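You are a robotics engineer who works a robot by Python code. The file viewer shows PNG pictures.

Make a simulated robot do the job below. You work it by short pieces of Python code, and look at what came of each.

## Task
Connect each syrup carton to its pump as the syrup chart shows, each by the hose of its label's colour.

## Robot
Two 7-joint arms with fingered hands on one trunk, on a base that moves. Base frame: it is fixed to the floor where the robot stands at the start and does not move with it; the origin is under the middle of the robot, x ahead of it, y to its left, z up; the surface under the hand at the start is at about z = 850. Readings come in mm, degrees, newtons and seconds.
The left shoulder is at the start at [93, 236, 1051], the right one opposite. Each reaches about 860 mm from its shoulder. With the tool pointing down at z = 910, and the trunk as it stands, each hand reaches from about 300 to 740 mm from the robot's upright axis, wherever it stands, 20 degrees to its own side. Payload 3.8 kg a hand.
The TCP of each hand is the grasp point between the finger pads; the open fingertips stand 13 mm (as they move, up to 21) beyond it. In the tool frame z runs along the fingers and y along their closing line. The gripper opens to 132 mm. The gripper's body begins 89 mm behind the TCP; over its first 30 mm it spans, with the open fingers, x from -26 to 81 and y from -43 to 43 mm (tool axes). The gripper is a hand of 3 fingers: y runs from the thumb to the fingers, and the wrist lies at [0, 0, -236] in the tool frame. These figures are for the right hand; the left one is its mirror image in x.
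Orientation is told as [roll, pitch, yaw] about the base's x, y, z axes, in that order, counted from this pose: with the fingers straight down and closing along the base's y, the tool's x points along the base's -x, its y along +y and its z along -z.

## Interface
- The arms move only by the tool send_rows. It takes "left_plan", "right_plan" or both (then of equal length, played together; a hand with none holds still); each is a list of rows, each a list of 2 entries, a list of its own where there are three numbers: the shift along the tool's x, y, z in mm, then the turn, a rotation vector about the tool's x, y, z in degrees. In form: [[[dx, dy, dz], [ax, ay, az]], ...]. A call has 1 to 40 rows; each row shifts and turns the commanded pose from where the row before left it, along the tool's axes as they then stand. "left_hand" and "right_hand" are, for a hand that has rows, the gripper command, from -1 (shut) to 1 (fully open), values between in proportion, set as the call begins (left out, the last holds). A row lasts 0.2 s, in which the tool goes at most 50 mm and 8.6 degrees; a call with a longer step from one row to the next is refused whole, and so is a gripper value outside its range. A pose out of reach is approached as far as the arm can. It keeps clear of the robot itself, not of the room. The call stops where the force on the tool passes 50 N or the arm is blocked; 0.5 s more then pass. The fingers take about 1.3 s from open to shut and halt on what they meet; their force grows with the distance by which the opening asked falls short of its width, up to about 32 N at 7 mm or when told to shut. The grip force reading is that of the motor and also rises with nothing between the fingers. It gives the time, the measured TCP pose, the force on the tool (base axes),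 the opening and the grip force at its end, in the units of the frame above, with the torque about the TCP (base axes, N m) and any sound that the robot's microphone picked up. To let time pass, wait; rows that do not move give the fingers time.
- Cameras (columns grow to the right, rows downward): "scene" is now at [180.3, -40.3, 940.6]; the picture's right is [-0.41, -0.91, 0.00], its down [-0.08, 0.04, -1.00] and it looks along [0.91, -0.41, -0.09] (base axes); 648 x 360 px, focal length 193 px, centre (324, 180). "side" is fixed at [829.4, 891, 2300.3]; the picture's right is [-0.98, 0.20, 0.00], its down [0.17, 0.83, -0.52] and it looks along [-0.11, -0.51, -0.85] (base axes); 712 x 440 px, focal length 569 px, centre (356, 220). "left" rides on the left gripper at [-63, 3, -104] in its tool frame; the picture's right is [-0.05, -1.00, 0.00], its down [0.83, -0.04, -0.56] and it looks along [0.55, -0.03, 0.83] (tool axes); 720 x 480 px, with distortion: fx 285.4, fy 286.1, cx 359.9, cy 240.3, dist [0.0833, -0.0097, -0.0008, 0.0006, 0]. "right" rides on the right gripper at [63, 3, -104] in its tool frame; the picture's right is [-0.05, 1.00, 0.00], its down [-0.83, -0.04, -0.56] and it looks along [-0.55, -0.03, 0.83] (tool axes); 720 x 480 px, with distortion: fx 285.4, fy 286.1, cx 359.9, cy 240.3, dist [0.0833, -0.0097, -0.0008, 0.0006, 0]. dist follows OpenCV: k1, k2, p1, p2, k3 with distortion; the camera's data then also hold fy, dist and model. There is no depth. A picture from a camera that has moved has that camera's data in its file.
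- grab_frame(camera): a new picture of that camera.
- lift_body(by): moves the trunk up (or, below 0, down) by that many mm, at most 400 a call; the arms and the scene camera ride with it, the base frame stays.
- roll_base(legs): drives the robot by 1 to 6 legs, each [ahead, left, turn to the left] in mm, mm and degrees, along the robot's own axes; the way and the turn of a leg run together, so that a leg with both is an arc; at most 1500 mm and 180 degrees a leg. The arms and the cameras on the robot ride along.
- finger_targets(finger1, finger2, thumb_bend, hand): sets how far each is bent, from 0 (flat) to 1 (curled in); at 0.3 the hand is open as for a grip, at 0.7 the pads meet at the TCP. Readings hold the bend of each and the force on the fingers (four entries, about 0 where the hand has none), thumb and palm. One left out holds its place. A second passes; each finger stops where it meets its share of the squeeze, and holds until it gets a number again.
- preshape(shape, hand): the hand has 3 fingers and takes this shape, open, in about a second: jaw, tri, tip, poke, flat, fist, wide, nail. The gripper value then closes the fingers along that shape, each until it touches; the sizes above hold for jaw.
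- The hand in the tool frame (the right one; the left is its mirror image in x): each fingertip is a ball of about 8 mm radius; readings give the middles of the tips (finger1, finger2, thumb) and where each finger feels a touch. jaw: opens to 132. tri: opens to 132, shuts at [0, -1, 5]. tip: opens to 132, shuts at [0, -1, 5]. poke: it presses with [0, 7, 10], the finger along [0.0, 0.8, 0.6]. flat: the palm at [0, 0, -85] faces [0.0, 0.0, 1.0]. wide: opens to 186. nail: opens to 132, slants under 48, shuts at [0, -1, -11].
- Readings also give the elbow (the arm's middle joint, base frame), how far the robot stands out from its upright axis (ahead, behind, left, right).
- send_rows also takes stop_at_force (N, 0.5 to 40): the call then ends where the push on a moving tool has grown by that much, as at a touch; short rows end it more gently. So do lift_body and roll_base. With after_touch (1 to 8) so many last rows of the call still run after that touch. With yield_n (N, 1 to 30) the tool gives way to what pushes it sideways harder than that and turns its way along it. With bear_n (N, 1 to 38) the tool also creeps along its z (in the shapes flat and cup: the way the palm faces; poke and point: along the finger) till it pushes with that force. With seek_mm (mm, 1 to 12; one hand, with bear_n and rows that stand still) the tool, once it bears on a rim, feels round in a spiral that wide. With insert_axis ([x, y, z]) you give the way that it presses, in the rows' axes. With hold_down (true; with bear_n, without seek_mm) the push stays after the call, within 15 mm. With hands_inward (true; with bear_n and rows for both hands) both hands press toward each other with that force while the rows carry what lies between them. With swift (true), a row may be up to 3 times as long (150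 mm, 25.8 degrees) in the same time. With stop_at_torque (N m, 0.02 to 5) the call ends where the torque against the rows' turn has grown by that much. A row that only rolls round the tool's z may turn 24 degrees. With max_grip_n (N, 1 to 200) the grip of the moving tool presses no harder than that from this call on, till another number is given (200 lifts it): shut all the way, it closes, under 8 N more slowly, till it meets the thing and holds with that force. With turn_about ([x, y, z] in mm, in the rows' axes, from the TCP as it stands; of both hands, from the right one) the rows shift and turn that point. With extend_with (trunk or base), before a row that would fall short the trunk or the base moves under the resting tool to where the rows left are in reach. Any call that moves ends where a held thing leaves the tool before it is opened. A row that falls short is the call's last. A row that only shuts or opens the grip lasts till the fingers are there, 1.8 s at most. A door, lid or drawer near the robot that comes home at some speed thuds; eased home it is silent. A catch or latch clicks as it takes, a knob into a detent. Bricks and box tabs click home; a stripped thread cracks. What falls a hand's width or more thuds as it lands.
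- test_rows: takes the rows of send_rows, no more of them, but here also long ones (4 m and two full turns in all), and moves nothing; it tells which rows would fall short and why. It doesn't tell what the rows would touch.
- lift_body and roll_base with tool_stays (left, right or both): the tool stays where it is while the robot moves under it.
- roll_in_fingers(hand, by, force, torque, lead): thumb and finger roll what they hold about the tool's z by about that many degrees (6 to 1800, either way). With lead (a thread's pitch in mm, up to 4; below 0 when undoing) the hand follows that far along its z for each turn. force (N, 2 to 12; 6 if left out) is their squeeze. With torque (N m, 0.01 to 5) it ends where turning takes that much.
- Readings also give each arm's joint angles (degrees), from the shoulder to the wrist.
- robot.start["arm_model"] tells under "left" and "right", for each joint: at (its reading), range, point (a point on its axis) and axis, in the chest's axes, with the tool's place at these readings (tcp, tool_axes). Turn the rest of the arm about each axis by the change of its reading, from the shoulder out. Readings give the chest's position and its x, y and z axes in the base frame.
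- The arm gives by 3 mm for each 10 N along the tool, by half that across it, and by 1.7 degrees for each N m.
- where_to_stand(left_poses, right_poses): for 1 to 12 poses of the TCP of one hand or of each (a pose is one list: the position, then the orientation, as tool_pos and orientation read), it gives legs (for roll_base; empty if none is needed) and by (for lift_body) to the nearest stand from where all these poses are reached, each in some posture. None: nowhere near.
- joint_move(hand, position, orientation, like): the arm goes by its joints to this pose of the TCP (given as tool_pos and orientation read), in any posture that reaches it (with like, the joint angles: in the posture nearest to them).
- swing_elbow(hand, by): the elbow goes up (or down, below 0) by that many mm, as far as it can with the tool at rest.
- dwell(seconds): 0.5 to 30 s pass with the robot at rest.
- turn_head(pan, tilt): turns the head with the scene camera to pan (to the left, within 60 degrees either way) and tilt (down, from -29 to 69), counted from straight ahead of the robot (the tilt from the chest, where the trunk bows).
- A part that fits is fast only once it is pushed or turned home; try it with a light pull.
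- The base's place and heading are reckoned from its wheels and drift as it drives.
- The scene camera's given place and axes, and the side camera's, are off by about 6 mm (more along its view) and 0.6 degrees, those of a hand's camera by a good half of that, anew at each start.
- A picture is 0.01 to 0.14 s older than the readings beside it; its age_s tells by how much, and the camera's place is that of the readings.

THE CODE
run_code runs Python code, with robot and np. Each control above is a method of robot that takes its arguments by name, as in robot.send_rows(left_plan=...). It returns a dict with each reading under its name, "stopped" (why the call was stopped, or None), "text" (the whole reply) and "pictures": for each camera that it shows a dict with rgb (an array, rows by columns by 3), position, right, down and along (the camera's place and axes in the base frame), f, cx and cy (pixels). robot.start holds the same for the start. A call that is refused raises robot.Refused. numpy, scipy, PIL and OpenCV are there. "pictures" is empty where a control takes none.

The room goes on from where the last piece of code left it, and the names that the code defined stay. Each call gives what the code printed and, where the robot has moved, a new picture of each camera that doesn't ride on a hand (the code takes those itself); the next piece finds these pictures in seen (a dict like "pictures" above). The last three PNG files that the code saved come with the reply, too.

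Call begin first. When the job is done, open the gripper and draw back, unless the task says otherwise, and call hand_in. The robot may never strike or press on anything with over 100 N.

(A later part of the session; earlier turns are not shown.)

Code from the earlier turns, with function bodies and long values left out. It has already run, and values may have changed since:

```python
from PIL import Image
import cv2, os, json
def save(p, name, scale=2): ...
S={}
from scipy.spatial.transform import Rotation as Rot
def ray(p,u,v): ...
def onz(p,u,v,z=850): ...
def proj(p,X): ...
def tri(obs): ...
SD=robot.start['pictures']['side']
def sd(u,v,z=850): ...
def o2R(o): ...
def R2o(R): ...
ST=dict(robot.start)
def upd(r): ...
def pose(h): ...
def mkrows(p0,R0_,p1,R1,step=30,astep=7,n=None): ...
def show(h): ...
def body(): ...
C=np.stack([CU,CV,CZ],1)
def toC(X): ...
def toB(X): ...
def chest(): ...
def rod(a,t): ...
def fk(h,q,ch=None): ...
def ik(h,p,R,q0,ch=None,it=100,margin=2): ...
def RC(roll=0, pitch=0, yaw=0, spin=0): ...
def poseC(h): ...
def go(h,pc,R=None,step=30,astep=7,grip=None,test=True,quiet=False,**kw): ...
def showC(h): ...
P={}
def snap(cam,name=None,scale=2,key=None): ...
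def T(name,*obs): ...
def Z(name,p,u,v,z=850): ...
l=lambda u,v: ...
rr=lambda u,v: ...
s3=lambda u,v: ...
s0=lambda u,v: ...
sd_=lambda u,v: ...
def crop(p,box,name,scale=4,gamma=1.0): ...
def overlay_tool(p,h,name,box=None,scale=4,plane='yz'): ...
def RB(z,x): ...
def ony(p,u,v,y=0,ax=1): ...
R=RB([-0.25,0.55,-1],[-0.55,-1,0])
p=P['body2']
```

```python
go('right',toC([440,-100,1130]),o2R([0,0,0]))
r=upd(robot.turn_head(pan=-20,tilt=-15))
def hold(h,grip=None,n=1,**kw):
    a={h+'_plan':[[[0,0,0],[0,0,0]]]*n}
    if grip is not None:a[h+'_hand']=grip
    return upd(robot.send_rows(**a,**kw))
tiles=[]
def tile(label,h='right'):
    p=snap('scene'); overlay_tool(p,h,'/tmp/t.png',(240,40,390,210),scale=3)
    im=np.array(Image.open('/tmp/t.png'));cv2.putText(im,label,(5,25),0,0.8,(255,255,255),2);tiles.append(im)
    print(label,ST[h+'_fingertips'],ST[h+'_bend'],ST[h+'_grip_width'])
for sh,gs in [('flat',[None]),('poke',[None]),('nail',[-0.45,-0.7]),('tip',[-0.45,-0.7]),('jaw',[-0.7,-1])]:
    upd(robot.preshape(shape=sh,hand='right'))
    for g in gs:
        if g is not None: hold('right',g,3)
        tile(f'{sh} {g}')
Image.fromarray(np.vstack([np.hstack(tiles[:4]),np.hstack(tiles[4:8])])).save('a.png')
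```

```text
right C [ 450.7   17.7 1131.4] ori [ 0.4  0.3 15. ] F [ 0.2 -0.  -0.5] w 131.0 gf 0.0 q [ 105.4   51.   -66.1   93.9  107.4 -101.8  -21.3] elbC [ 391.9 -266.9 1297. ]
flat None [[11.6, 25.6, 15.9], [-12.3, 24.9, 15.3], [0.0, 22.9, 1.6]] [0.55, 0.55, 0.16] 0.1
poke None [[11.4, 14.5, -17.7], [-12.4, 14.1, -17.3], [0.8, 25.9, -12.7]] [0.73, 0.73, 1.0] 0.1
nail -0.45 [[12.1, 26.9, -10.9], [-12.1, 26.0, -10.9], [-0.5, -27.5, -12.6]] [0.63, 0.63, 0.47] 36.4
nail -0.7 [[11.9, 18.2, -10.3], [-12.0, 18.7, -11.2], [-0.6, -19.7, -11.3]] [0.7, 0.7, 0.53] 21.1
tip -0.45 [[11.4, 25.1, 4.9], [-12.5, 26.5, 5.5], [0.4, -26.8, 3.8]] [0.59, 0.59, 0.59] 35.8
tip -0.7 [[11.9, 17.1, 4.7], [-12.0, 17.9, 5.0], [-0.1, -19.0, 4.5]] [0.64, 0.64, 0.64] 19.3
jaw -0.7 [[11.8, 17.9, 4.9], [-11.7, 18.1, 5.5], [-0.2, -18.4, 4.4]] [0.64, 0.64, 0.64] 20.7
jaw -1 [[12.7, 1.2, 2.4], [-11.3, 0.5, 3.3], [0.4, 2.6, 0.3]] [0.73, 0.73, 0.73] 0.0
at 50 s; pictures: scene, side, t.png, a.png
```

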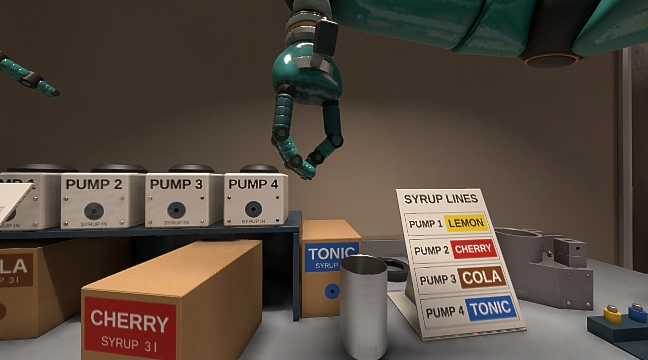

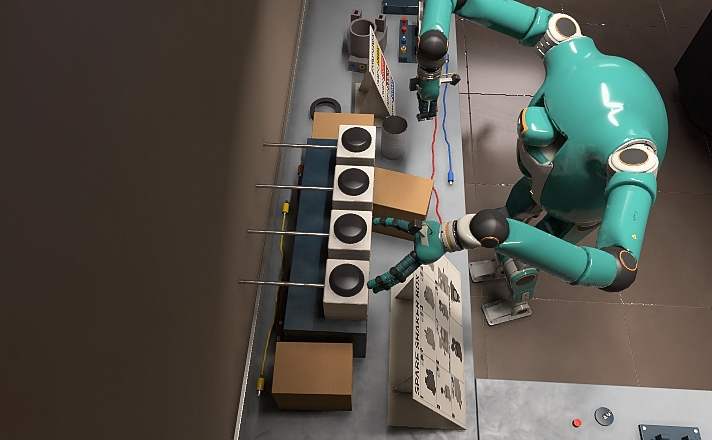

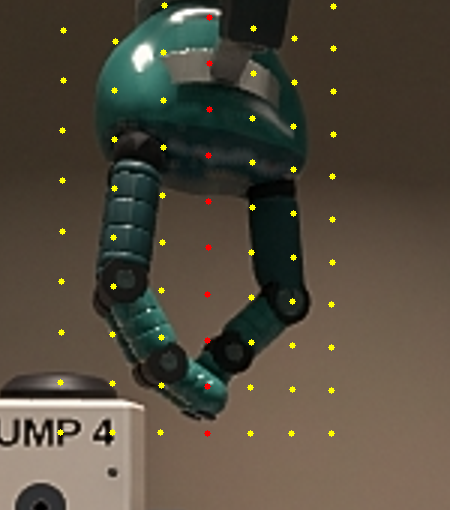

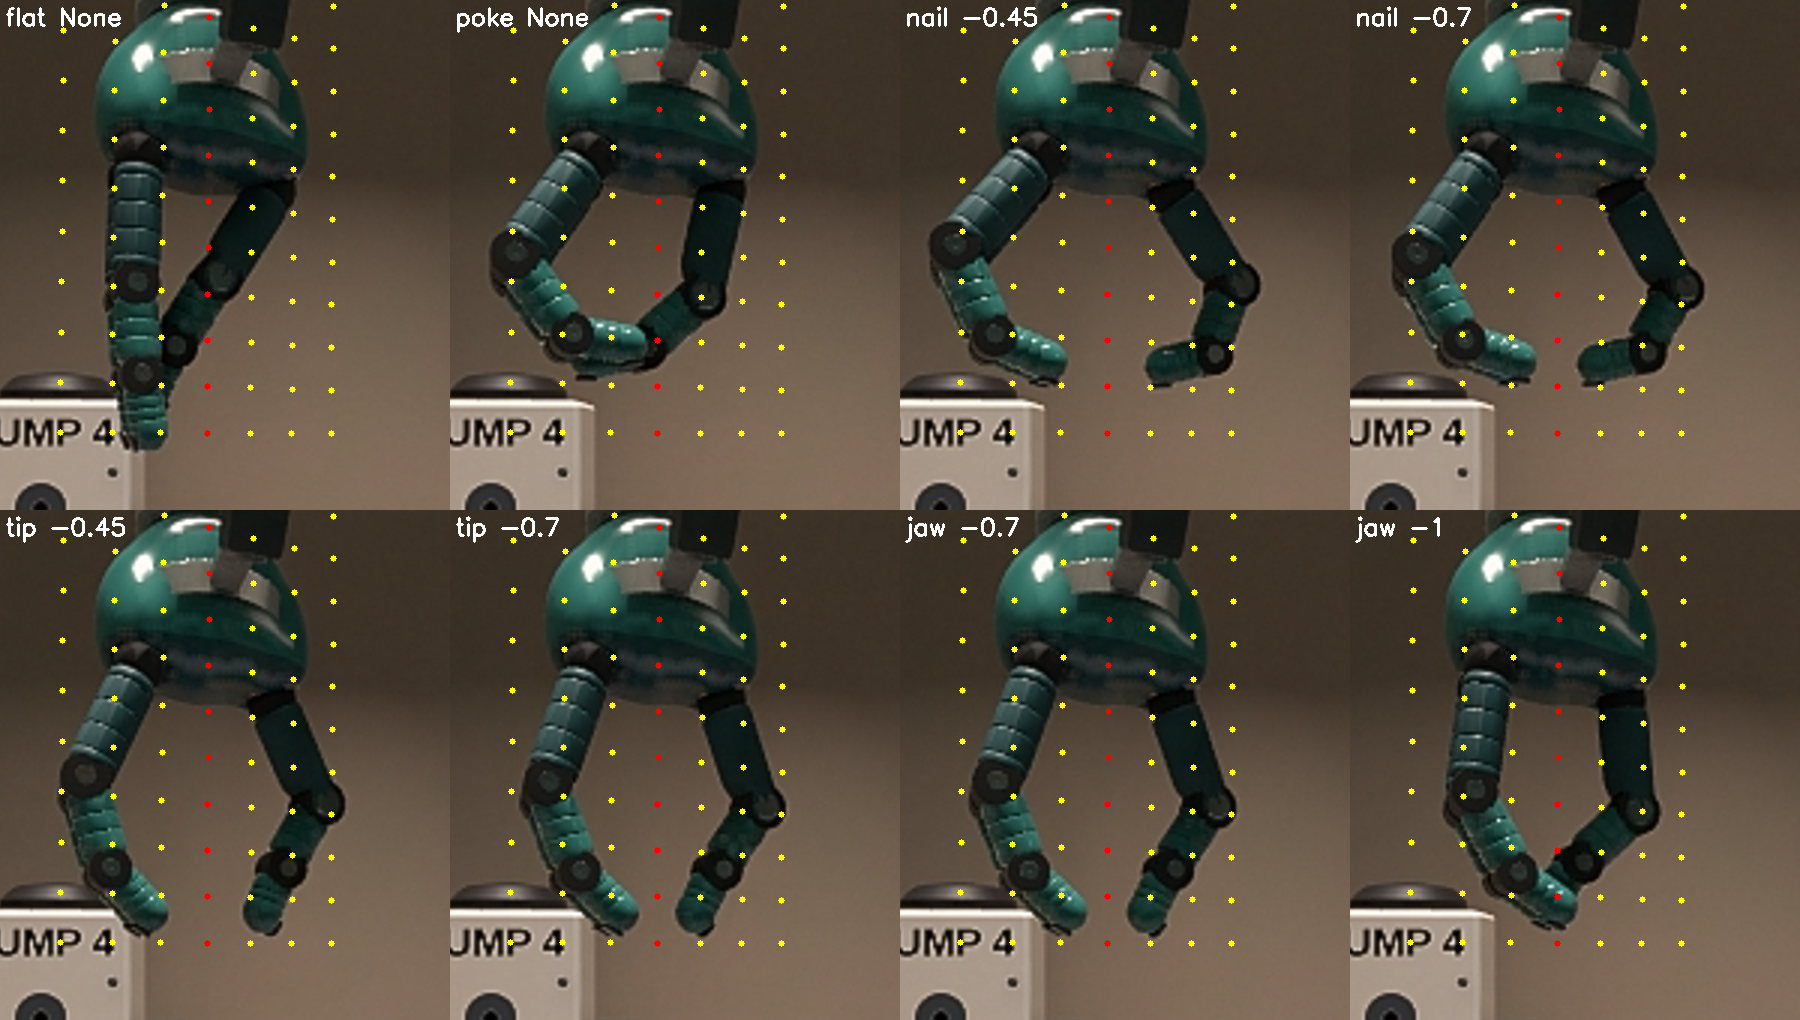

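```python
def box(u0,u1,v0,v1,z0,z1,yaw=0):
    return (np.array([(u0+u1)/2,(v0+v1)/2,(z0+z1)/2]),Rot.from_euler('z',yaw,degrees=True).as_matrix(),np.array([(u1-u0)/2,(v1-v0)/2,(z1-z0)/2]))
def carton(su,sv,yaw):
    R=Rot.from_euler('z',yaw,degrees=True).as_matrix()
    return (np.array([su,sv,927.5])+R@[90,0,0],R,np.array([90,60,77.5]))
def slab(a,b,v0,v1,t=2):  # slanted board from (u,z) a to b
    a=np.array(a,float);b=np.array(b,float);d=b-a;L=np.linalg.norm(d);d/=L
    R=np.array([[d[0],0,-d[1]],[0,1,0],[d[1],0,d[0]]]);m=(a+b)/2
    return (np.array([m[0],(v0+v1)/2,m[1]]),R,np.array([L/2,(v1-v0)/2,t]))
W={}
W['counter']=box(293,874,-2000,1250,815,850);W['sidectr']=box(-1143,293,645,1250,815,850)
W['sidestuff']=box(-700,150,720,1250,850,960)
W['splash']=box(863,880,-2000,1250,850,920);W['wall']=box(874,1000,-2000,1300,0,2500)
W['shelftop']=box(570,768,35,606,1016,1030);W['shelfR']=box(570,768,35,45,850,1020);W['shelfL']=box(570,768,597,606,850,1020);W['shelfB']=box(758,768,35,606,850,1020)
for i,v in enumerate([525,390,255,120]):
    W[f'pump{i+1}']=box(577,674,v-53,v+53,1028,1134);W[f'dome{i+1}']=box(590,661,v-35,v+35,1134,1152);W[f'pipe{i+1}']=box(674,874,v-4,v+4,1101,1109)
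W['cola']=carton(577,536,0);W['lemon']=carton(604,686,1.5);W['tonic']=carton(586,-30,0);W['cherry']=carton(416,199,-11.5)
W['board']=slab((319,850),(470,1114),351,771);W['boardbase']=box(319,514,351,771,850,853)
for n,v in (('R',436),('L',687)):
    W['rib'+n]=slab((503,852),(425,1035),v-2,v+2,1);W['rib2'+n]=box(380,450,v-2,v+2,850,965)
W['schart']=slab((516,850),(606,1103),-370,-168);W['schartback']=box(560,654,-345,-195,850,960)
W['cup']=box(482,558,-111,-35,850,980);W['ring']=box(700,790,-260,-170,850,872)
W['stuffR']=box(390,520,-800,-470,850,1010);W['stuffR2']=box(560,720,-680,-400,850,1000)
def sdf(b,X):
    c,R,h=b;q=np.abs((X-c)@R)-h
    return np.linalg.norm(np.maximum(q,0),axis=-1)+np.minimum(q.max(-1),0)
def seg(a,b,r0,r1,n): return [list(np.array(a,float)+(np.array(b,float)-a)*t)+[r0+(r1-r0)*t] for t in np.linspace(0,1,n)]
def handsph(h,w=22,plug=None):
    s=[];lab=[]
    def add(L,n): s.extend(L);lab.extend([n]*len(L))
    if w=='flat':
        for x in(-12,12): add(seg([x,29,-95],[x,29,-45],12,12,4)+seg([x,29,-30],[x,26,16],11,8.5,5),'finger')
        add(seg([0,-27,-92],[0,-3,-48],14,12,4)+seg([0,10,-25],[0,23,2],10,8,3),'thumb')
    else:
        t=w/2+8; kf=np.interp(w,[0,21,41,132],[37,44,50,62]); kt=np.interp(w,[0,21,41,132],[42,50,58,70]); j=np.interp(w,[0,21,41,132],[21,32,39,76])
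        for x in(-13,13): add(seg([x,30,-95],[x*1.15,kf,-44],12,12,4)+seg([x,(kf+j)/2,-27],[x*1.15,j,-10],10,10,2)+[[x*12/13,t,5,8.5]],'finger')
        add(seg([0,-28,-92],[0,-kt,-42],15,12,4)+seg([0,-(kt+j)/2,-28],[0,-j,-14],11,11,2)+[[0,-t,4,8.5]],'thumb')
    add([[0,y,-110,28] for y in(-18,0,18)]+[[0,y,-132,28] for y in(-8,8)],'palm')
    add(seg([0,0,-155],[0,0,-200],31,31,3)+[[0,0,-236,42]],'wrist')
    sg=1 if h=='right' else -1
    add([[sg*66,3,-110,17],[sg*72,3,-122,14],[sg*42,3,-108,12],[sg*55,3,-142,10]],'cam')
    return np.array(s),lab
BASE=dict(C=C.copy(),off=np.zeros(3))
def armsph(h,q,ch=None,w=22):
    p,R,pts,axs=fk(h,q,ch)
    hs,lab=handsph(h,w)
    X=hs[:,:3]@R.T+p
    a=np.array(seg(pts[1],pts[3],62,56,7)+seg(pts[3],pts[4],56,50,3)+seg(pts[4],pts[5],50,38,7))
    return np.r_[X,a[:,:3]],np.r_[hs[:,3],a[:,3]],lab+['upper']*7+['fore']*10
def clear(Xc,r,lab,ign=(),top=3):
    out=[]
    for n,b in W.items():
        if n in ign: continue
        d=sdf(b,Xc)-r;i=d.argmin();out.append((round(float(d[i]),1),n,lab[i]))
    out.sort();return out[:top]
def handclear(h,pc,Rc,w=22,ign=(),top=3):
    hs,lab=handsph(h,w);return clear(hs[:,:3]@Rc.T+pc,hs[:,3],lab,ign,top)
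def armclear(h,q=None,w=None,ign=(),top=3):
    if q is None:q=ST[h+'_joint angles']
    if w is None:w='flat' if ST[h+'_shape']=='flat' else ST[h+'_grip_width']
    X,r,lab=armsph(h,q,None,w);return clear(toC(X),r,lab,ign,top)
def checkpath(h,pc,R,w=None,ign=(),q=None,start=None):
    p0,R0_=start if start is not None else pose(h);p1=toB(pc)
    if q is None:q=np.array(ST[h+'_joint angles'])
    rv=Rot.from_matrix(R0_.T@R).as_rotvec();n=max(2,int(max(np.linalg.norm(p1-p0)/15,np.linalg.norm(rv)/0.07)))
    worst={};em=0
    for t in np.linspace(0,1,n+1)[1:]:
        q,e=ik(h,p0+(p1-p0)*t,R0_@Rot.from_rotvec(rv*t).as_matrix(),q,margin=0);em=max(em,e)
        for d,nm,l in armclear(h,q,w,ign,4):
            if nm not in worst or d<worst[nm][0]:worst[nm]=(d,nm,l,round(t,2))
    return sorted(worst.values())[:3],round(em,1),q
def mv(h,pc,R=None,w=None,ign=(),minclear=8,dry=False,force=False,**kw):
    if R is None:R=pose(h)[1]
    pc=np.array(pc,float)
    c,e,q=checkpath(h,pc,R,w,ign)
    p0,R0_=pose(h);rows=mkrows(p0,R0_,toB(pc),R)
    t=robot.test_rows(**{h+'_plan':rows if len(rows)<=40 else mkrows(p0,R0_,toB(pc),R,n=40)})
    ok='every row' in t['text']
    if dry or not ok or c[0][0]<minclear or not kw.get('quiet'): print('  check',c,e,'' if ok else t['text'].split('\n')[0])
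    if dry: print('  q',q);return None
    if (not ok or c[0][0]<minclear) and not force: raise RuntimeError('move refused by my check')
    return go(h,pc,R,test=False,**kw)
upd(robot.preshape(shape='jaw',hand='right'))
print(armclear('right'),armclear('left'))
def drawW(p,name,scale=2,names=None):
    im=np.array(Image.fromarray(p['rgb']).resize((int(p['rgb'].shape[1]*scale),int(p['rgb'].shape[0]*scale)),Image.BICUBIC))
    for n,(c,R,hf) in W.items():
        if n in('wall','counter','sidectr','sidestuff') or (names and n not in names):continue
        for ax in range(3):
            for s1 in(-1,1):
                for s2 in(-1,1):
                    e=np.zeros((12,3));e[:,ax]=np.linspace(-1,1,12);e[:,(ax+1)%3]=s1;e[:,(ax+2)%3]=s2
                    X=toB((e*hf)@R.T+c);d=X-p['position'];ok=(d@p['along'])/np.linalg.norm(d,axis=1)>0.42
                    if ok.sum()>1: cv2.polylines(im,[((proj(p,X[ok])+0.5)*scale).astype(np.int32)],False,(0,255,0),1)
    Image.fromarray(im).save(name)
drawW(SD,'a.png',2.5);drawW(S[3],'b.png',2.5)
```

```text
[(118.4, 'cherry', 'finger'), (122.6, 'pump4', 'finger'), (131.5, 'dome4', 'finger')] [(104.6, 'dome1', 'finger'), (110.4, 'dome2', 'thumb'), (114.7, 'pump1', 'finger')]
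at 51 s; pictures: scene, side, a.png, b.png
```

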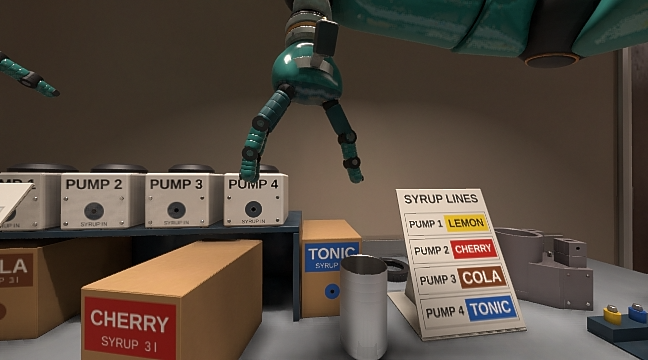

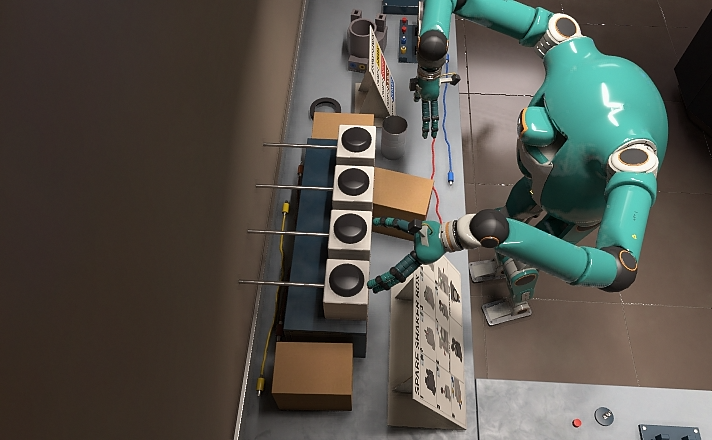

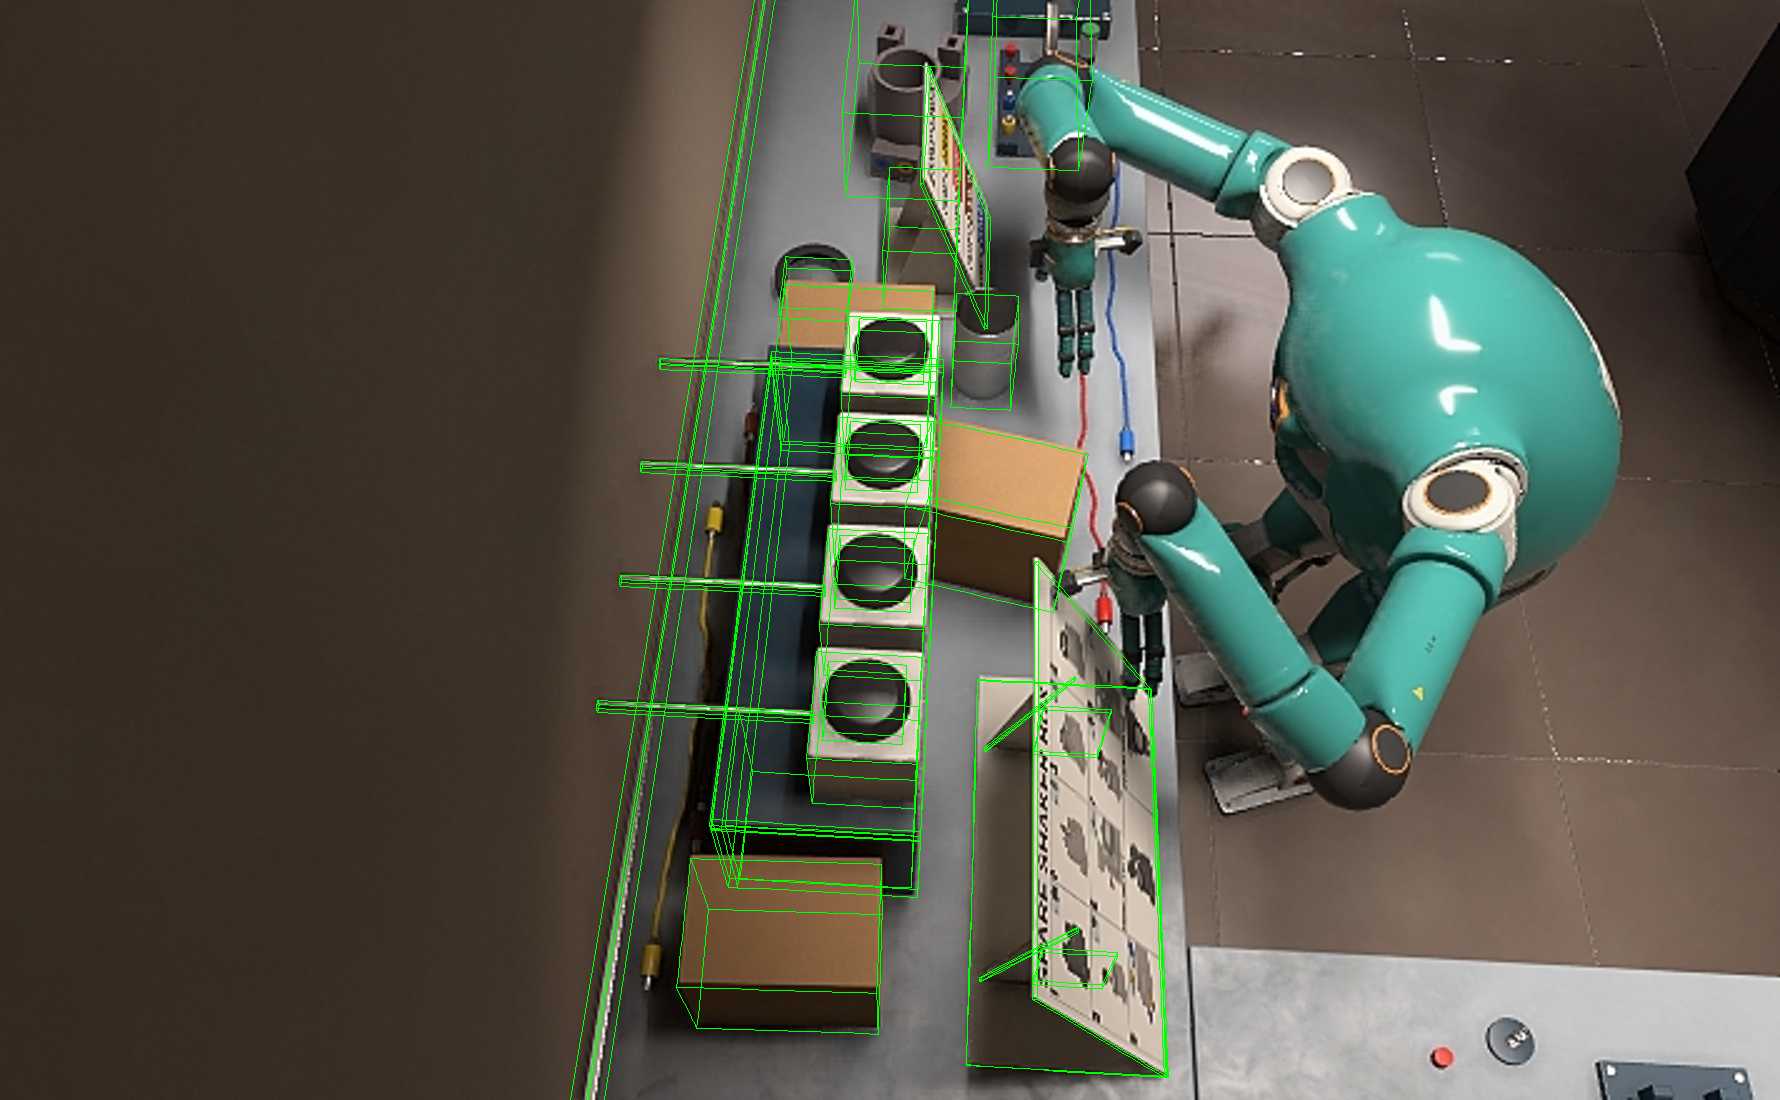

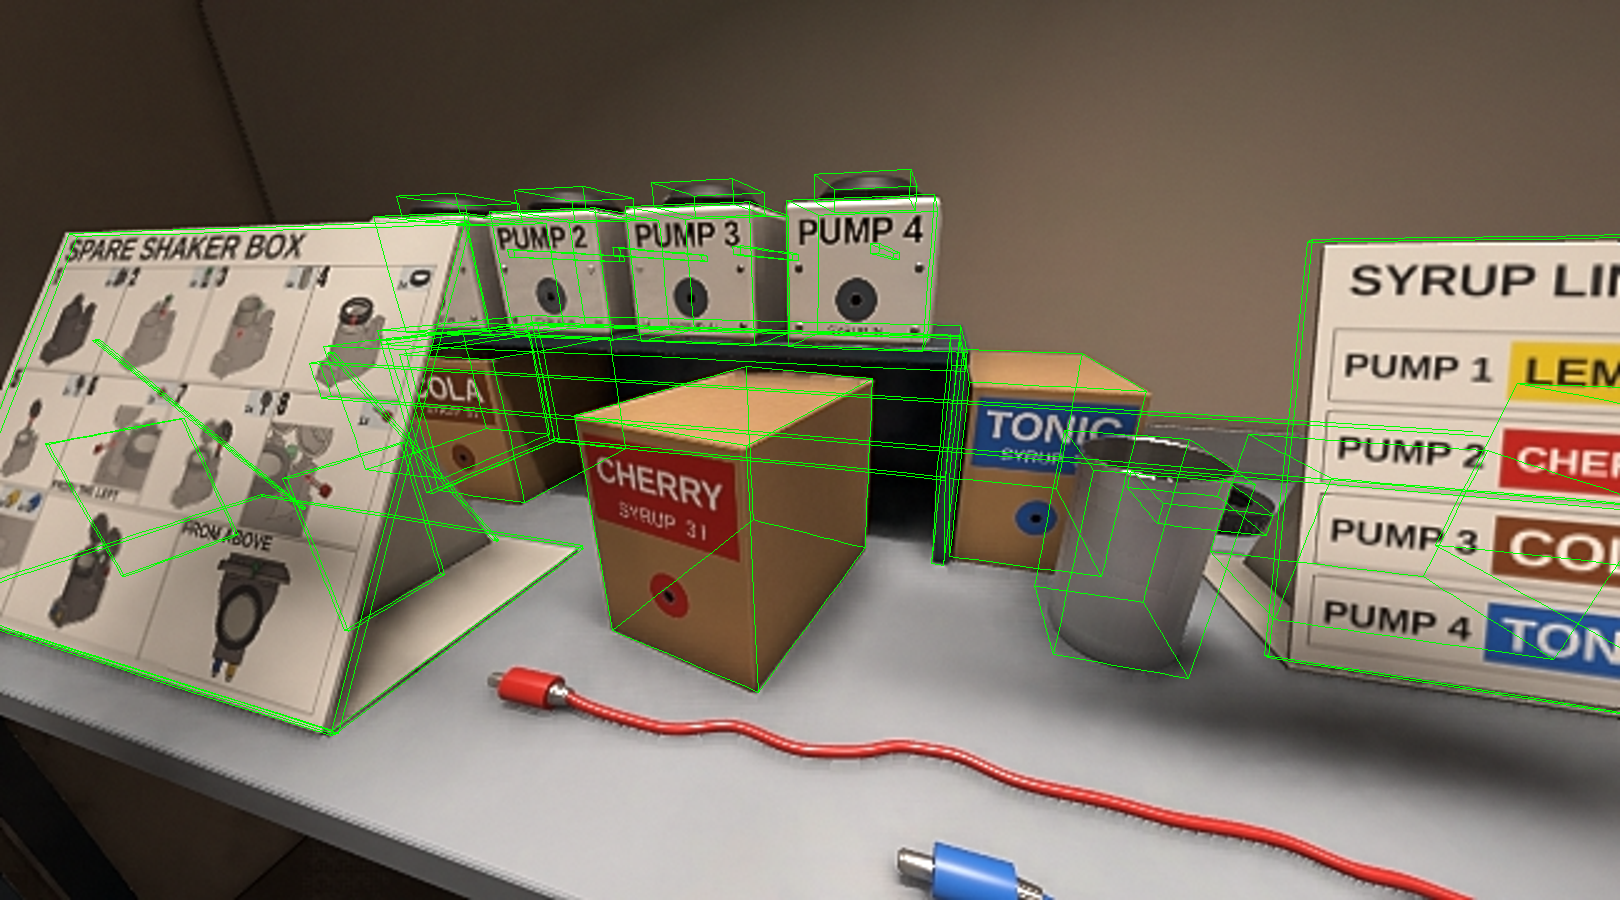

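```python
upd(robot.turn_head(pan=0,tilt=15))
CAL=[]
def calsnap(h):
    robot.dwell(seconds=0.5)
    p=snap(h);p['cam']=h;CAL.append(p);return p
for pc,R in [([440,100,1130],RC(0,-35,0)),([440,220,1150],RC(15,-30,-10)),([420,0,1130],RC(-20,-30,30)),([400,-120,1080],RC(0,-50,25)),([400,-20,1060],RC(10,-35,-30)),([350,-30,1000],RC(0,-25,45))]:
    try:
        mv('right',pc,R,minclear=20);calsnap('right')
    except RuntimeError as e: print(e)
def sheet(L,name,cols=3,scale=1):
    ims=[p['rgb'] for p in L]
    while len(ims)%cols: ims.append(np.zeros_like(ims[0]))
    im=Image.fromarray(np.vstack([np.hstack(ims[i:i+cols]) for i in range(0,len(ims),cols)]))
    if scale!=1: im=im.resize((int(im.width*scale),int(im.height*scale)))
    im.save(name)
sheet(CAL,'a.png')
```

```text
check [(105.5, 'cherry', 'finger', np.float64(1.0)), (115.8, 'pump4', 'finger', np.float64(1.0)), (119.0, 'pump3', 'finger', np.float64(1.0))] 0.0 
right C [ 441.6   99.1 1128.8] ori [ -0.1 -35.1   0.3] F [-0.5  1.5 -0.2] w 131.5 gf 0.0 q [115.1  38.8 -75.8 109.6  79.3 -97.9  18.2] elbC [ 379.7 -190.4 1332.5]
  check [(68.9, 'board', 'finger', np.float64(1.0)), (109.0, 'cherry', 'finger', np.float64(0.12)), (114.5, 'pump3', 'finger', np.float64(0.25))] 0.3 
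right C [ 439.9  223.2 1150.7] ori [ 14.9 -29.7 -10.2] F [0.6 0.8 0.7] w 131.5 gf 0.2 q [117.2  24.7 -72.4  88.1  78.  -90.3  19.8] elbC [ 366.2 -111.1 1323.6]
  check [(77.4, 'board', 'finger', np.float64(0.07)), (100.0, 'cherry', 'finger', np.float64(0.8)), (119.5, 'pump3', 'finger', np.float64(0.07))] 0.3 
right C [ 417.3    0.6 1129.1] ori [-19.8 -30.1  30. ] F [ 0.6 -0.6  0.3] w 131.5 gf 0.0 q [ 114.5   53.3  -74.4  127.9   83.9 -101.3   -2.6] elbC [ 374.  -272.  1340.5]
  check [(55.2, 'stuffR', 'upper', np.float64(1.0)), (108.3, 'schart', 'thumb', np.float64(1.0)), (117.2, 'cup', 'thumb', np.float64(1.0))] 56.6 right hand would fall short: row 3, 4, 5 (row 3: joint 4, 6 at its end (1 is at the shoulder); short by 24.0 mm and 5.0 degrees; the last pose is in reach with the trunk moved by -200.0 mm; with extend_with the robot looks for a place from which the rows are in reach)
move refused by my check
  check [(91.0, 'cherry', 'finger', np.float64(0.92)), (118.6, 'cup', 'finger', np.float64(1.0)), (127.2, 'shelftop', 'finger', np.float64(1.0))] 0.3 
right C [ 402.3  -22.3 1060.6] ori [ 10.  -35.1 -30. ] F [ 1.  -0.  -0.3] w 131.5 gf 0.0 q [111.6  50.2 -84.2 134.1  78.3 -99.9  57.6] elbC [ 385.2 -255.1 1321.7]
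  check [(68.1, 'cup', 'thumb', np.float64(1.0)), (88.9, 'cherry', 'finger', np.float64(0.24)), (94.9, 'stuffR', 'upper', np.float64(1.0))] 8.7 right hand would fall short: row 5, 6, 7, 8, 9, 10 (row 5: joint 4, 6 at its end (1 is at the shoulder); short by 4.0 mm and 2.0 degrees; another posture of the arm reaches the last pose; with extend_with the robot looks for a place from which the rows are in reach)
move refused by my check
at 61 s; pictures: scene, side
```

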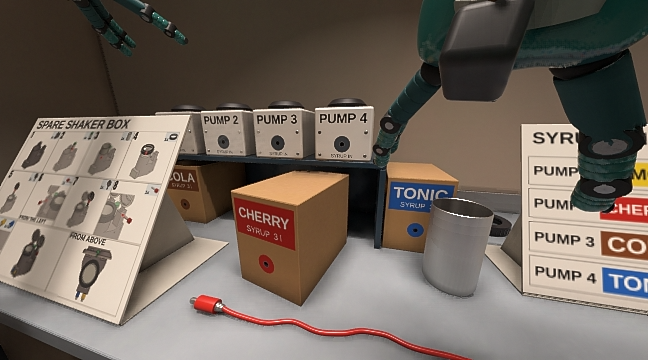

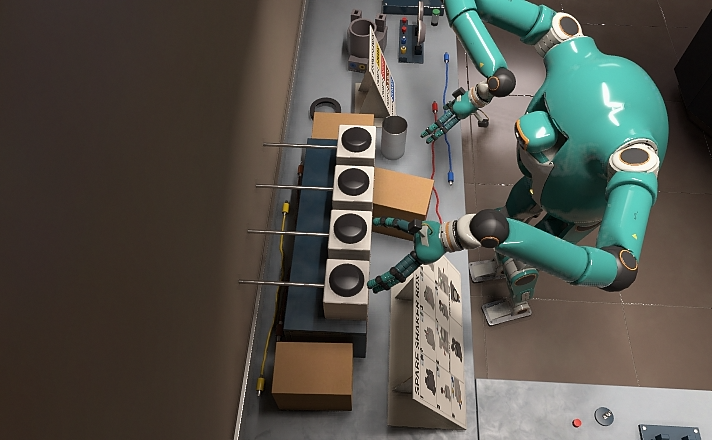

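View /workdir/runs/start0/a.png

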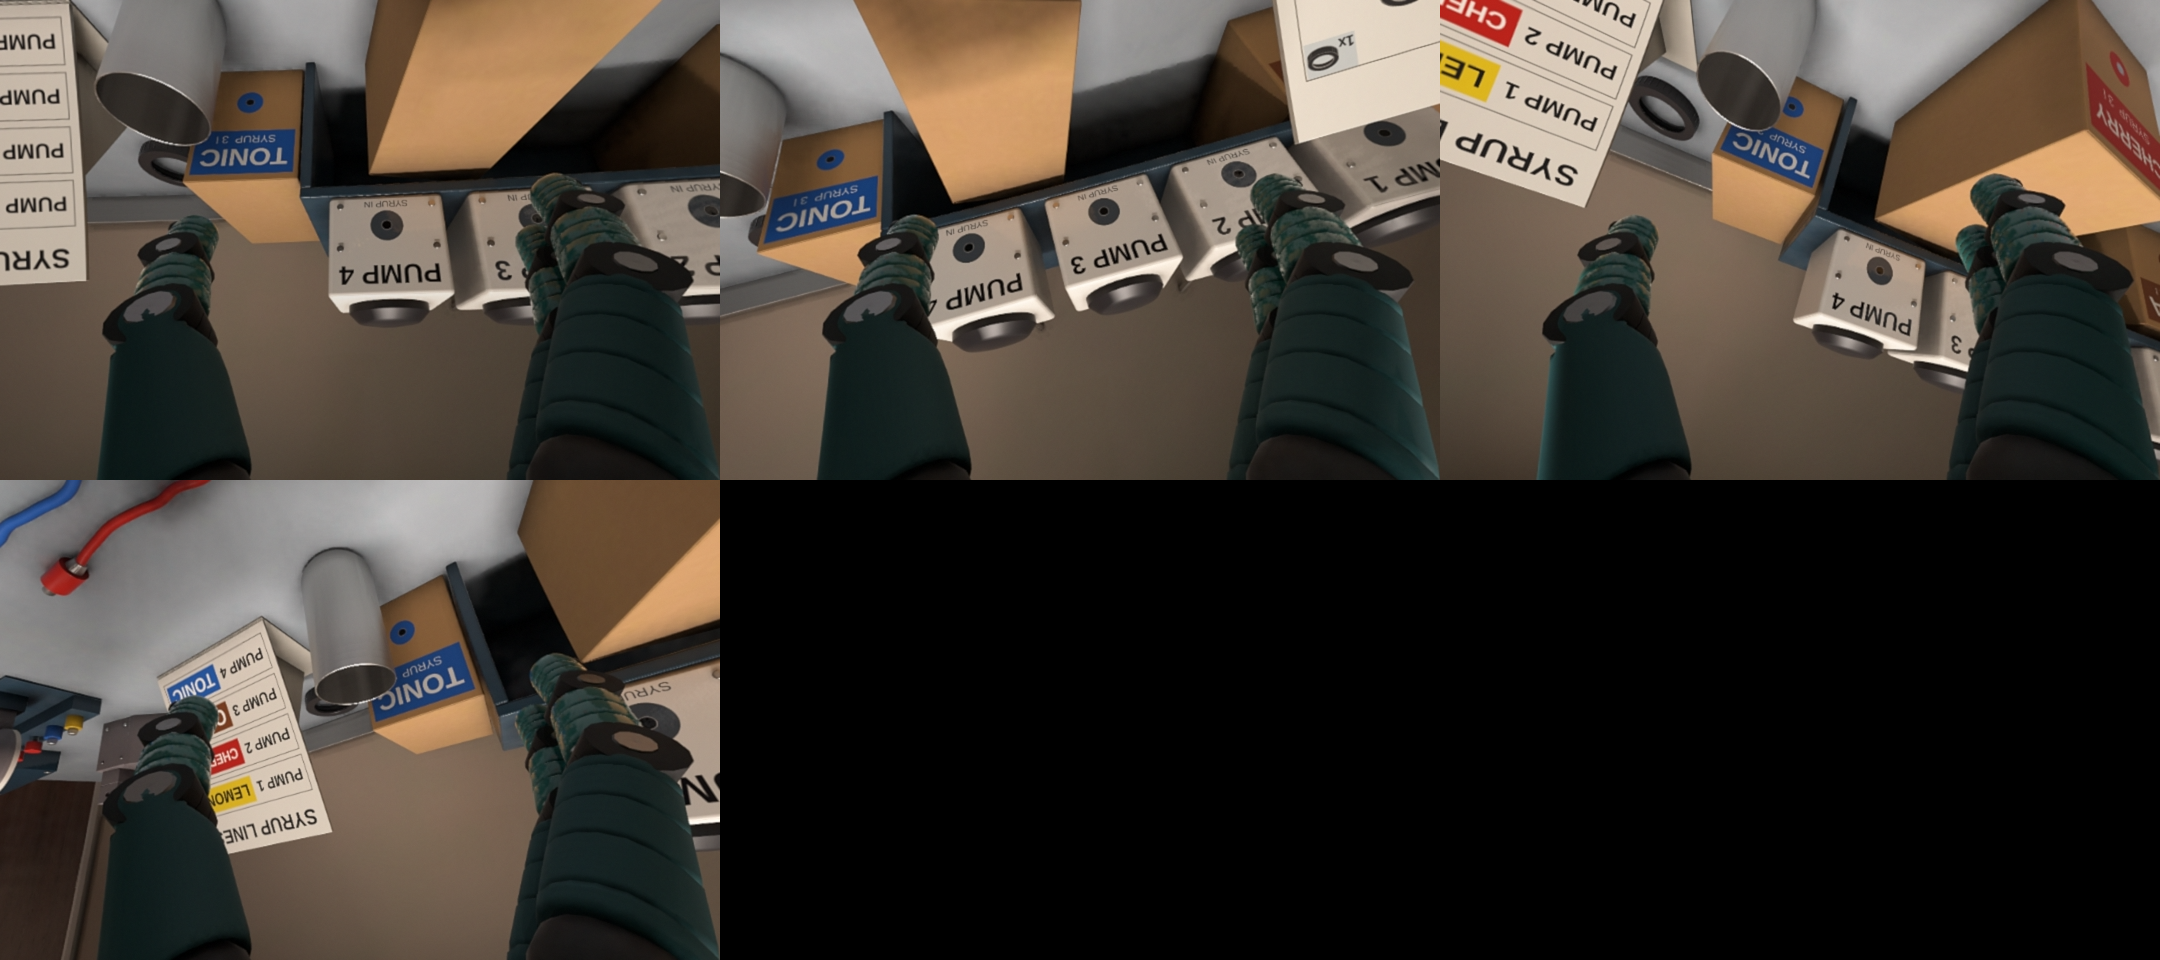

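```python
def tryview(h,L):
    for pc,R in L:
        try: mv(h,pc,R,minclear=20,quiet=True);calsnap(h)
        except RuntimeError as e: print(e,pc)
tryview('right',[([490,130,1110],RC(0,-20,0)),([480,170,1110],RC(0,-25,40)),([470,120,1120],RC(25,-25,-25)),([370,150,1060],RC(0,-10,0)),([460,80,1160],RC(-25,-15,10))])
mv('right',[430,-170,1150],RC(0,-15,10),quiet=True)
n0=len(CAL)
mv('left',[470,330,1270],RC(0,-75,-10),quiet=True)
tryview('left',[([480,230,1140],RC(0,-85,-20)),([490,170,1120],RC(-20,-75,-30)),([480,130,1130],RC(-10,-90,-45)),([500,260,1170],RC(15,-75,-20))])
sheet(CAL[4:n0],'a.png',3,0.8);sheet(CAL[n0:],'b.png',2,1)
```

```text
check [(16.8, 'pump3', 'finger', np.float64(1.0)), (31.8, 'dome3', 'finger', np.float64(1.0)), (38.6, 'pump4', 'finger', np.float64(1.0))] 0.2 
move refused by my check [490, 170, 1120]
at 84 s; pictures: scene, side, a.png, b.png
```

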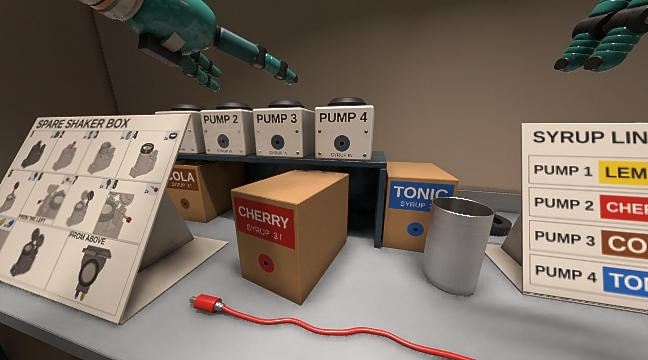

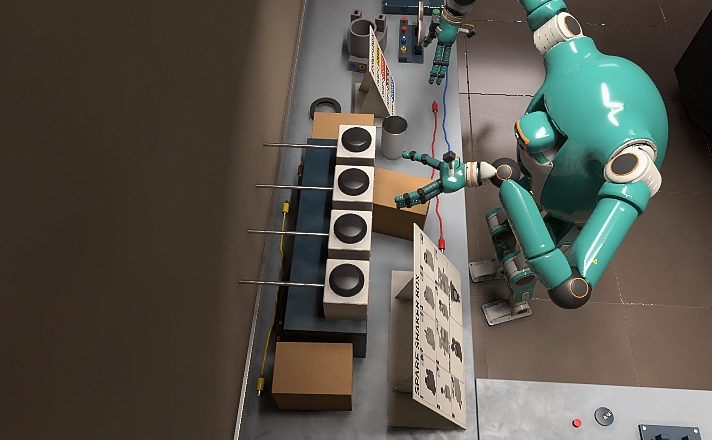

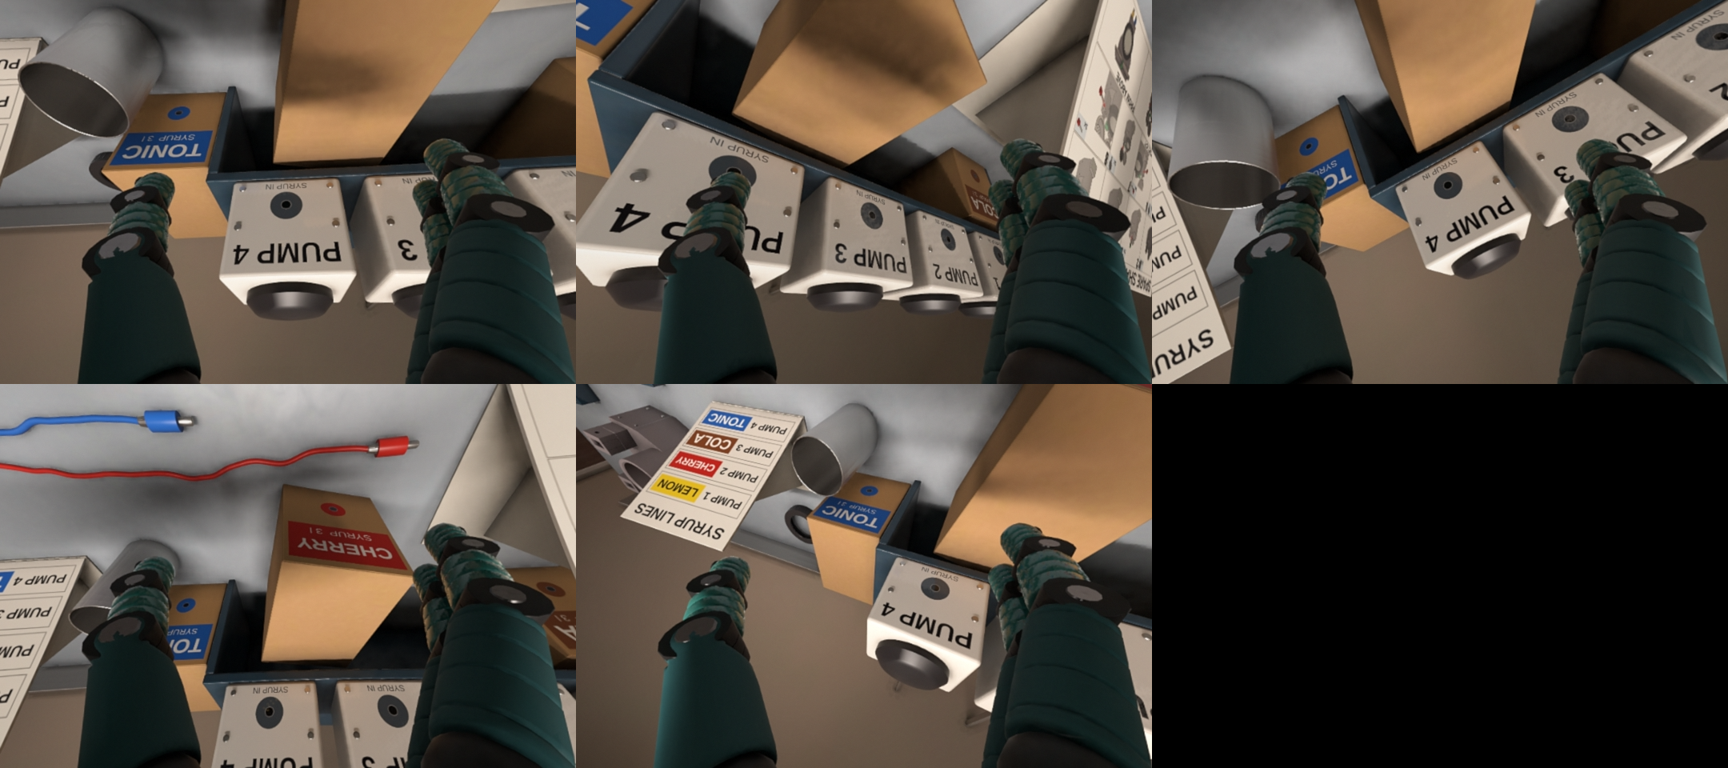

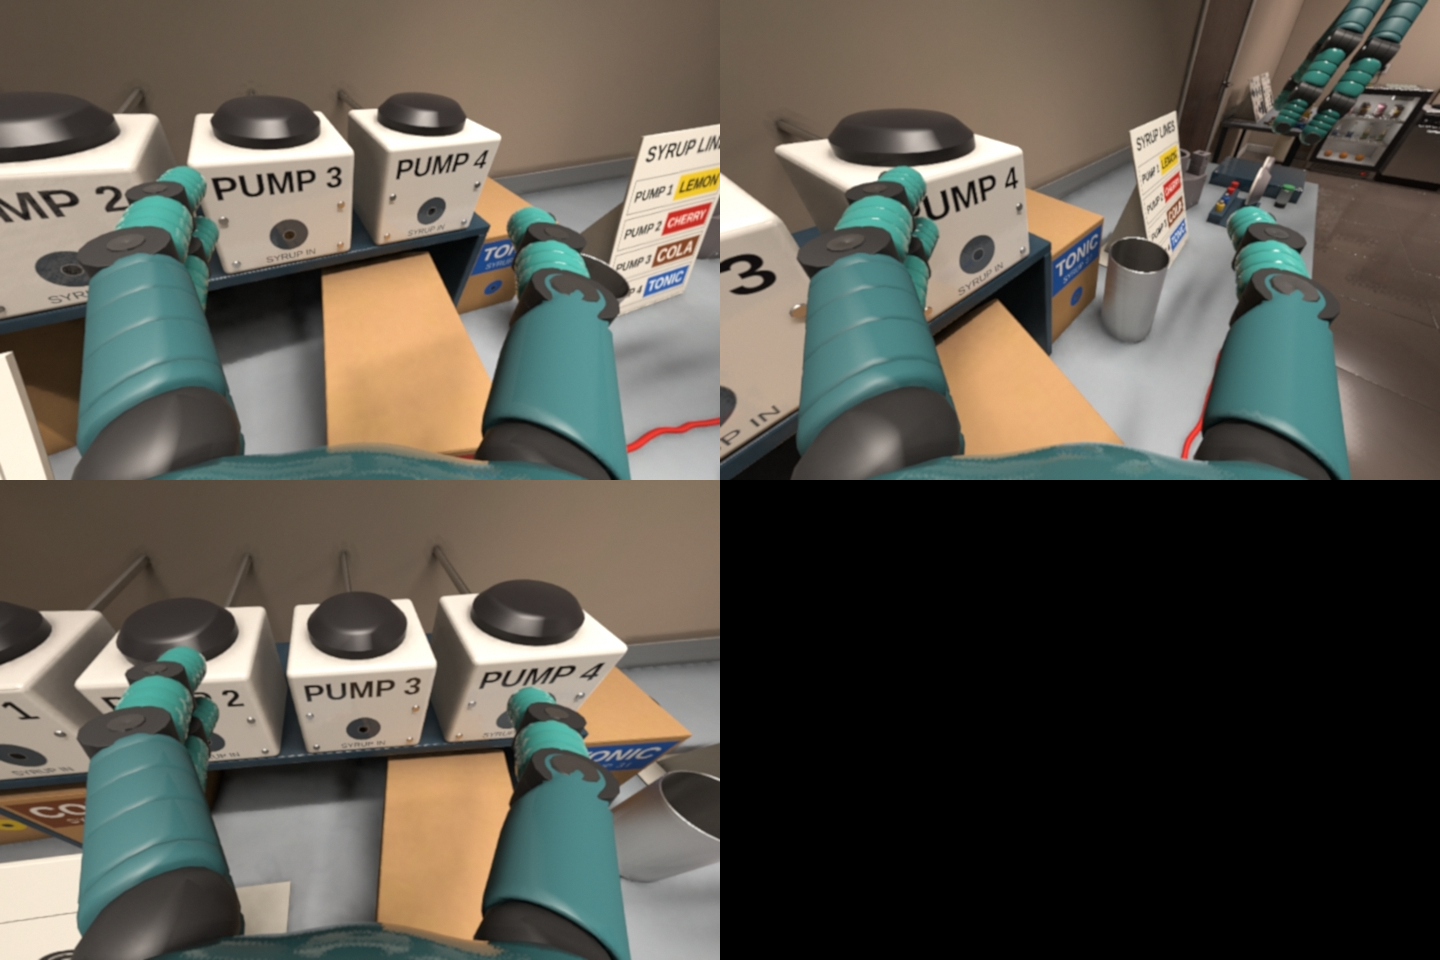

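```python
from scipy.optimize import least_squares
from scipy.ndimage import map_coordinates, gaussian_filter
SOCK={'p1':([576,525,1066],0),'p2':([576.5,390,1066],0),'p3':([577,255,1066],0),'p4':([577,120,1066],0),'tonic':([586,-31,898],0),'cola':([576,536,898],0),'cherry':([414,198,898],-11.5),'lemon':([604,686,898],1.5)}
def rect(p,cC,yaw,half=30,res=0.25):
    ev=np.array([np.sin(np.radians(yaw)),-np.cos(np.radians(yaw)),0]);ez=np.array([0,0,-1.])
    g=np.arange(-half,half+1e-6,res);A,B=np.meshgrid(g,g)
    X=np.array(cC,float)+A[...,None]*ev+B[...,None]*ez
    XB=toB(X.reshape(-1,3))
    if ((XB-p['position'])@p['along']).min()<20:return None,ev,ez
    uv=proj(p,XB).reshape(*A.shape,2).astype(np.float32)
    return cv2.remap(p['rgb'],uv[...,0],uv[...,1],cv2.INTER_CUBIC),ev,ez
def ring(p,name,half=32,res=0.25,rr_=15.5):
    cC,yaw=SOCK[name];im,ev,ez=rect(p,cC,yaw,half,res)
    if im is None or (im.sum(2)==0).mean()>0.35:return None
    f=im.astype(float)
    ch={'tonic':f[...,0]-f[...,2],'cherry':1.6*f[...,1]-0.6*f[...,0],'lemon':1.5*f[...,2]-f[...,1],'cola':f[...,1]}.get(name,f.mean(2))
    ch=gaussian_filter(ch,2)
    n=im.shape[0];yy,xx=np.mgrid[-80:81,-80:81]*res;rad=np.hypot(xx,yy)
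    k=np.where((rad>rr_-4)&(rad<rr_-1),-1.,0)+np.where((rad>rr_+1)&(rad<rr_+4),1.,0);k[k>0]/=k[k>0].sum();k[k<0]/=-k[k<0].sum()
    sc=cv2.filter2D(ch,-1,k);m=int(12/res);c0=n//2
    sub=sc[c0-m:c0+m,c0-m:c0+m];j,i=np.unravel_index(sub.argmax(),sub.shape);c=np.array([i+c0-m,j+c0-m],float);r=rr_/res
    th=np.linspace(0,2*np.pi,72,endpoint=False);D=np.stack([np.cos(th),np.sin(th)],1)
    for it in range(2):
        rs=np.arange(r-12,r+12,0.25);pts=c+D[:,None]*rs[None,:,None]
        v=map_coordinates(ch,[pts[...,1],pts[...,0]],order=1);g=np.gradient(v,axis=1)
        gw=np.maximum(g-0.5*g.max(1,keepdims=True),0)+1e-12;re=(gw*rs).sum(1)/gw.sum(1);E=c+D*re[:,None]
        s=least_squares(lambda x:np.linalg.norm(E-x[:2],axis=1)-x[2],[*c,r],loss='cauchy',f_scale=1.0);c=s.x[:2];r=s.x[2]
    inl=(np.abs(s.fun)<2.5).mean()
    X=np.array(cC,float)+(c[0]*res-half)*ev+(c[1]*res-half)*ez
    cv2.circle(im,(int(c[0]*16),int(c[1]*16)),int(r*16),(0,255,0),1,cv2.LINE_AA,4)
    return dict(X=X,uv=proj(p,toB(X))[0],r=r*res,inl=inl,im=im,con=sub.max())
for k,h in(('r1','right'),('l1','left')): P[k]['cam']=h
for k in S:S[k]['cam']='scene'
VIEWS=CAL+[P['r1'],P['l1'],S[0],S[1],S[2],S[3]]
OBS=[];tl=[]
for i,p in enumerate(VIEWS):
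    for n in SOCK:
        g=ring(p,n)
        if g and g['inl']>0.85 and g['con']>20:
            OBS.append((i,n,g));im=cv2.resize(g['im'],(160,160));cv2.putText(im,f"{i} {n} {g['r']:.1f}",(2,14),0,0.45,(0,255,255),1);tl.append({'rgb':im})
sheet(tl,'a.png',10)
for n in SOCK: print(n,[(i,tuple(np.round(g['X'][1:],1).tolist())) for i,m,g in OBS if m==n])
```

```text
p1 [(1, (527.6, 1068.0))]
p2 [(0, (393.3, 1067.1)), (1, (392.4, 1067.5)), (5, (395.7, 1065.6)), (14, (393.7, 1065.4)), (17, (393.9, 1064.5))]
p3 [(1, (257.1, 1067.0)), (5, (258.9, 1065.5)), (6, (256.4, 1066.9)), (7, (256.4, 1066.4)), (9, (250.6, 1066.9)), (11, (251.0, 1066.5)), (12, (256.2, 1067.8)), (14, (256.5, 1065.5)), (15, (251.2, 1064.8)), (17, (256.6, 1064.5))]
p4 [(0, (123.4, 1066.1)), (1, (121.8, 1066.8)), (2, (123.3, 1063.8)), (4, (122.5, 1066.4)), (6, (121.5, 1066.9)), (7, (121.7, 1066.2)), (8, (122.4, 1064.8)), (9, (117.0, 1067.1)), (10, (113.4, 1064.5)), (12, (121.4, 1067.7)), (14, (119.0, 1065.4)), (15, (114.1, 1064.7)), (16, (123.0, 1065.8)), (17, (118.7, 1064.5))]
tonic [(0, (-25.0, 900.2)), (1, (-27.3, 900.5)), (3, (-27.8, 900.8)), (4, (-26.8, 900.4)), (6, (-26.6, 901.9)), (7, (-27.0, 900.8)), (8, (-27.1, 897.6)), (9, (-29.2, 904.5)), (10, (-35.7, 899.4)), (14, (-33.0, 897.3)), (17, (-33.3, 896.2))]
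cola [(5, (547.5, 896.1)), (7, (538.8, 901.5)), (17, (544.7, 896.1))]
cherry [(7, (201.3, 914.4)), (14, (199.6, 898.1)), (15, (195.0, 898.5)), (17, (200.0, 899.5))]
lemon []
at 84 s; pictures: a.png
```

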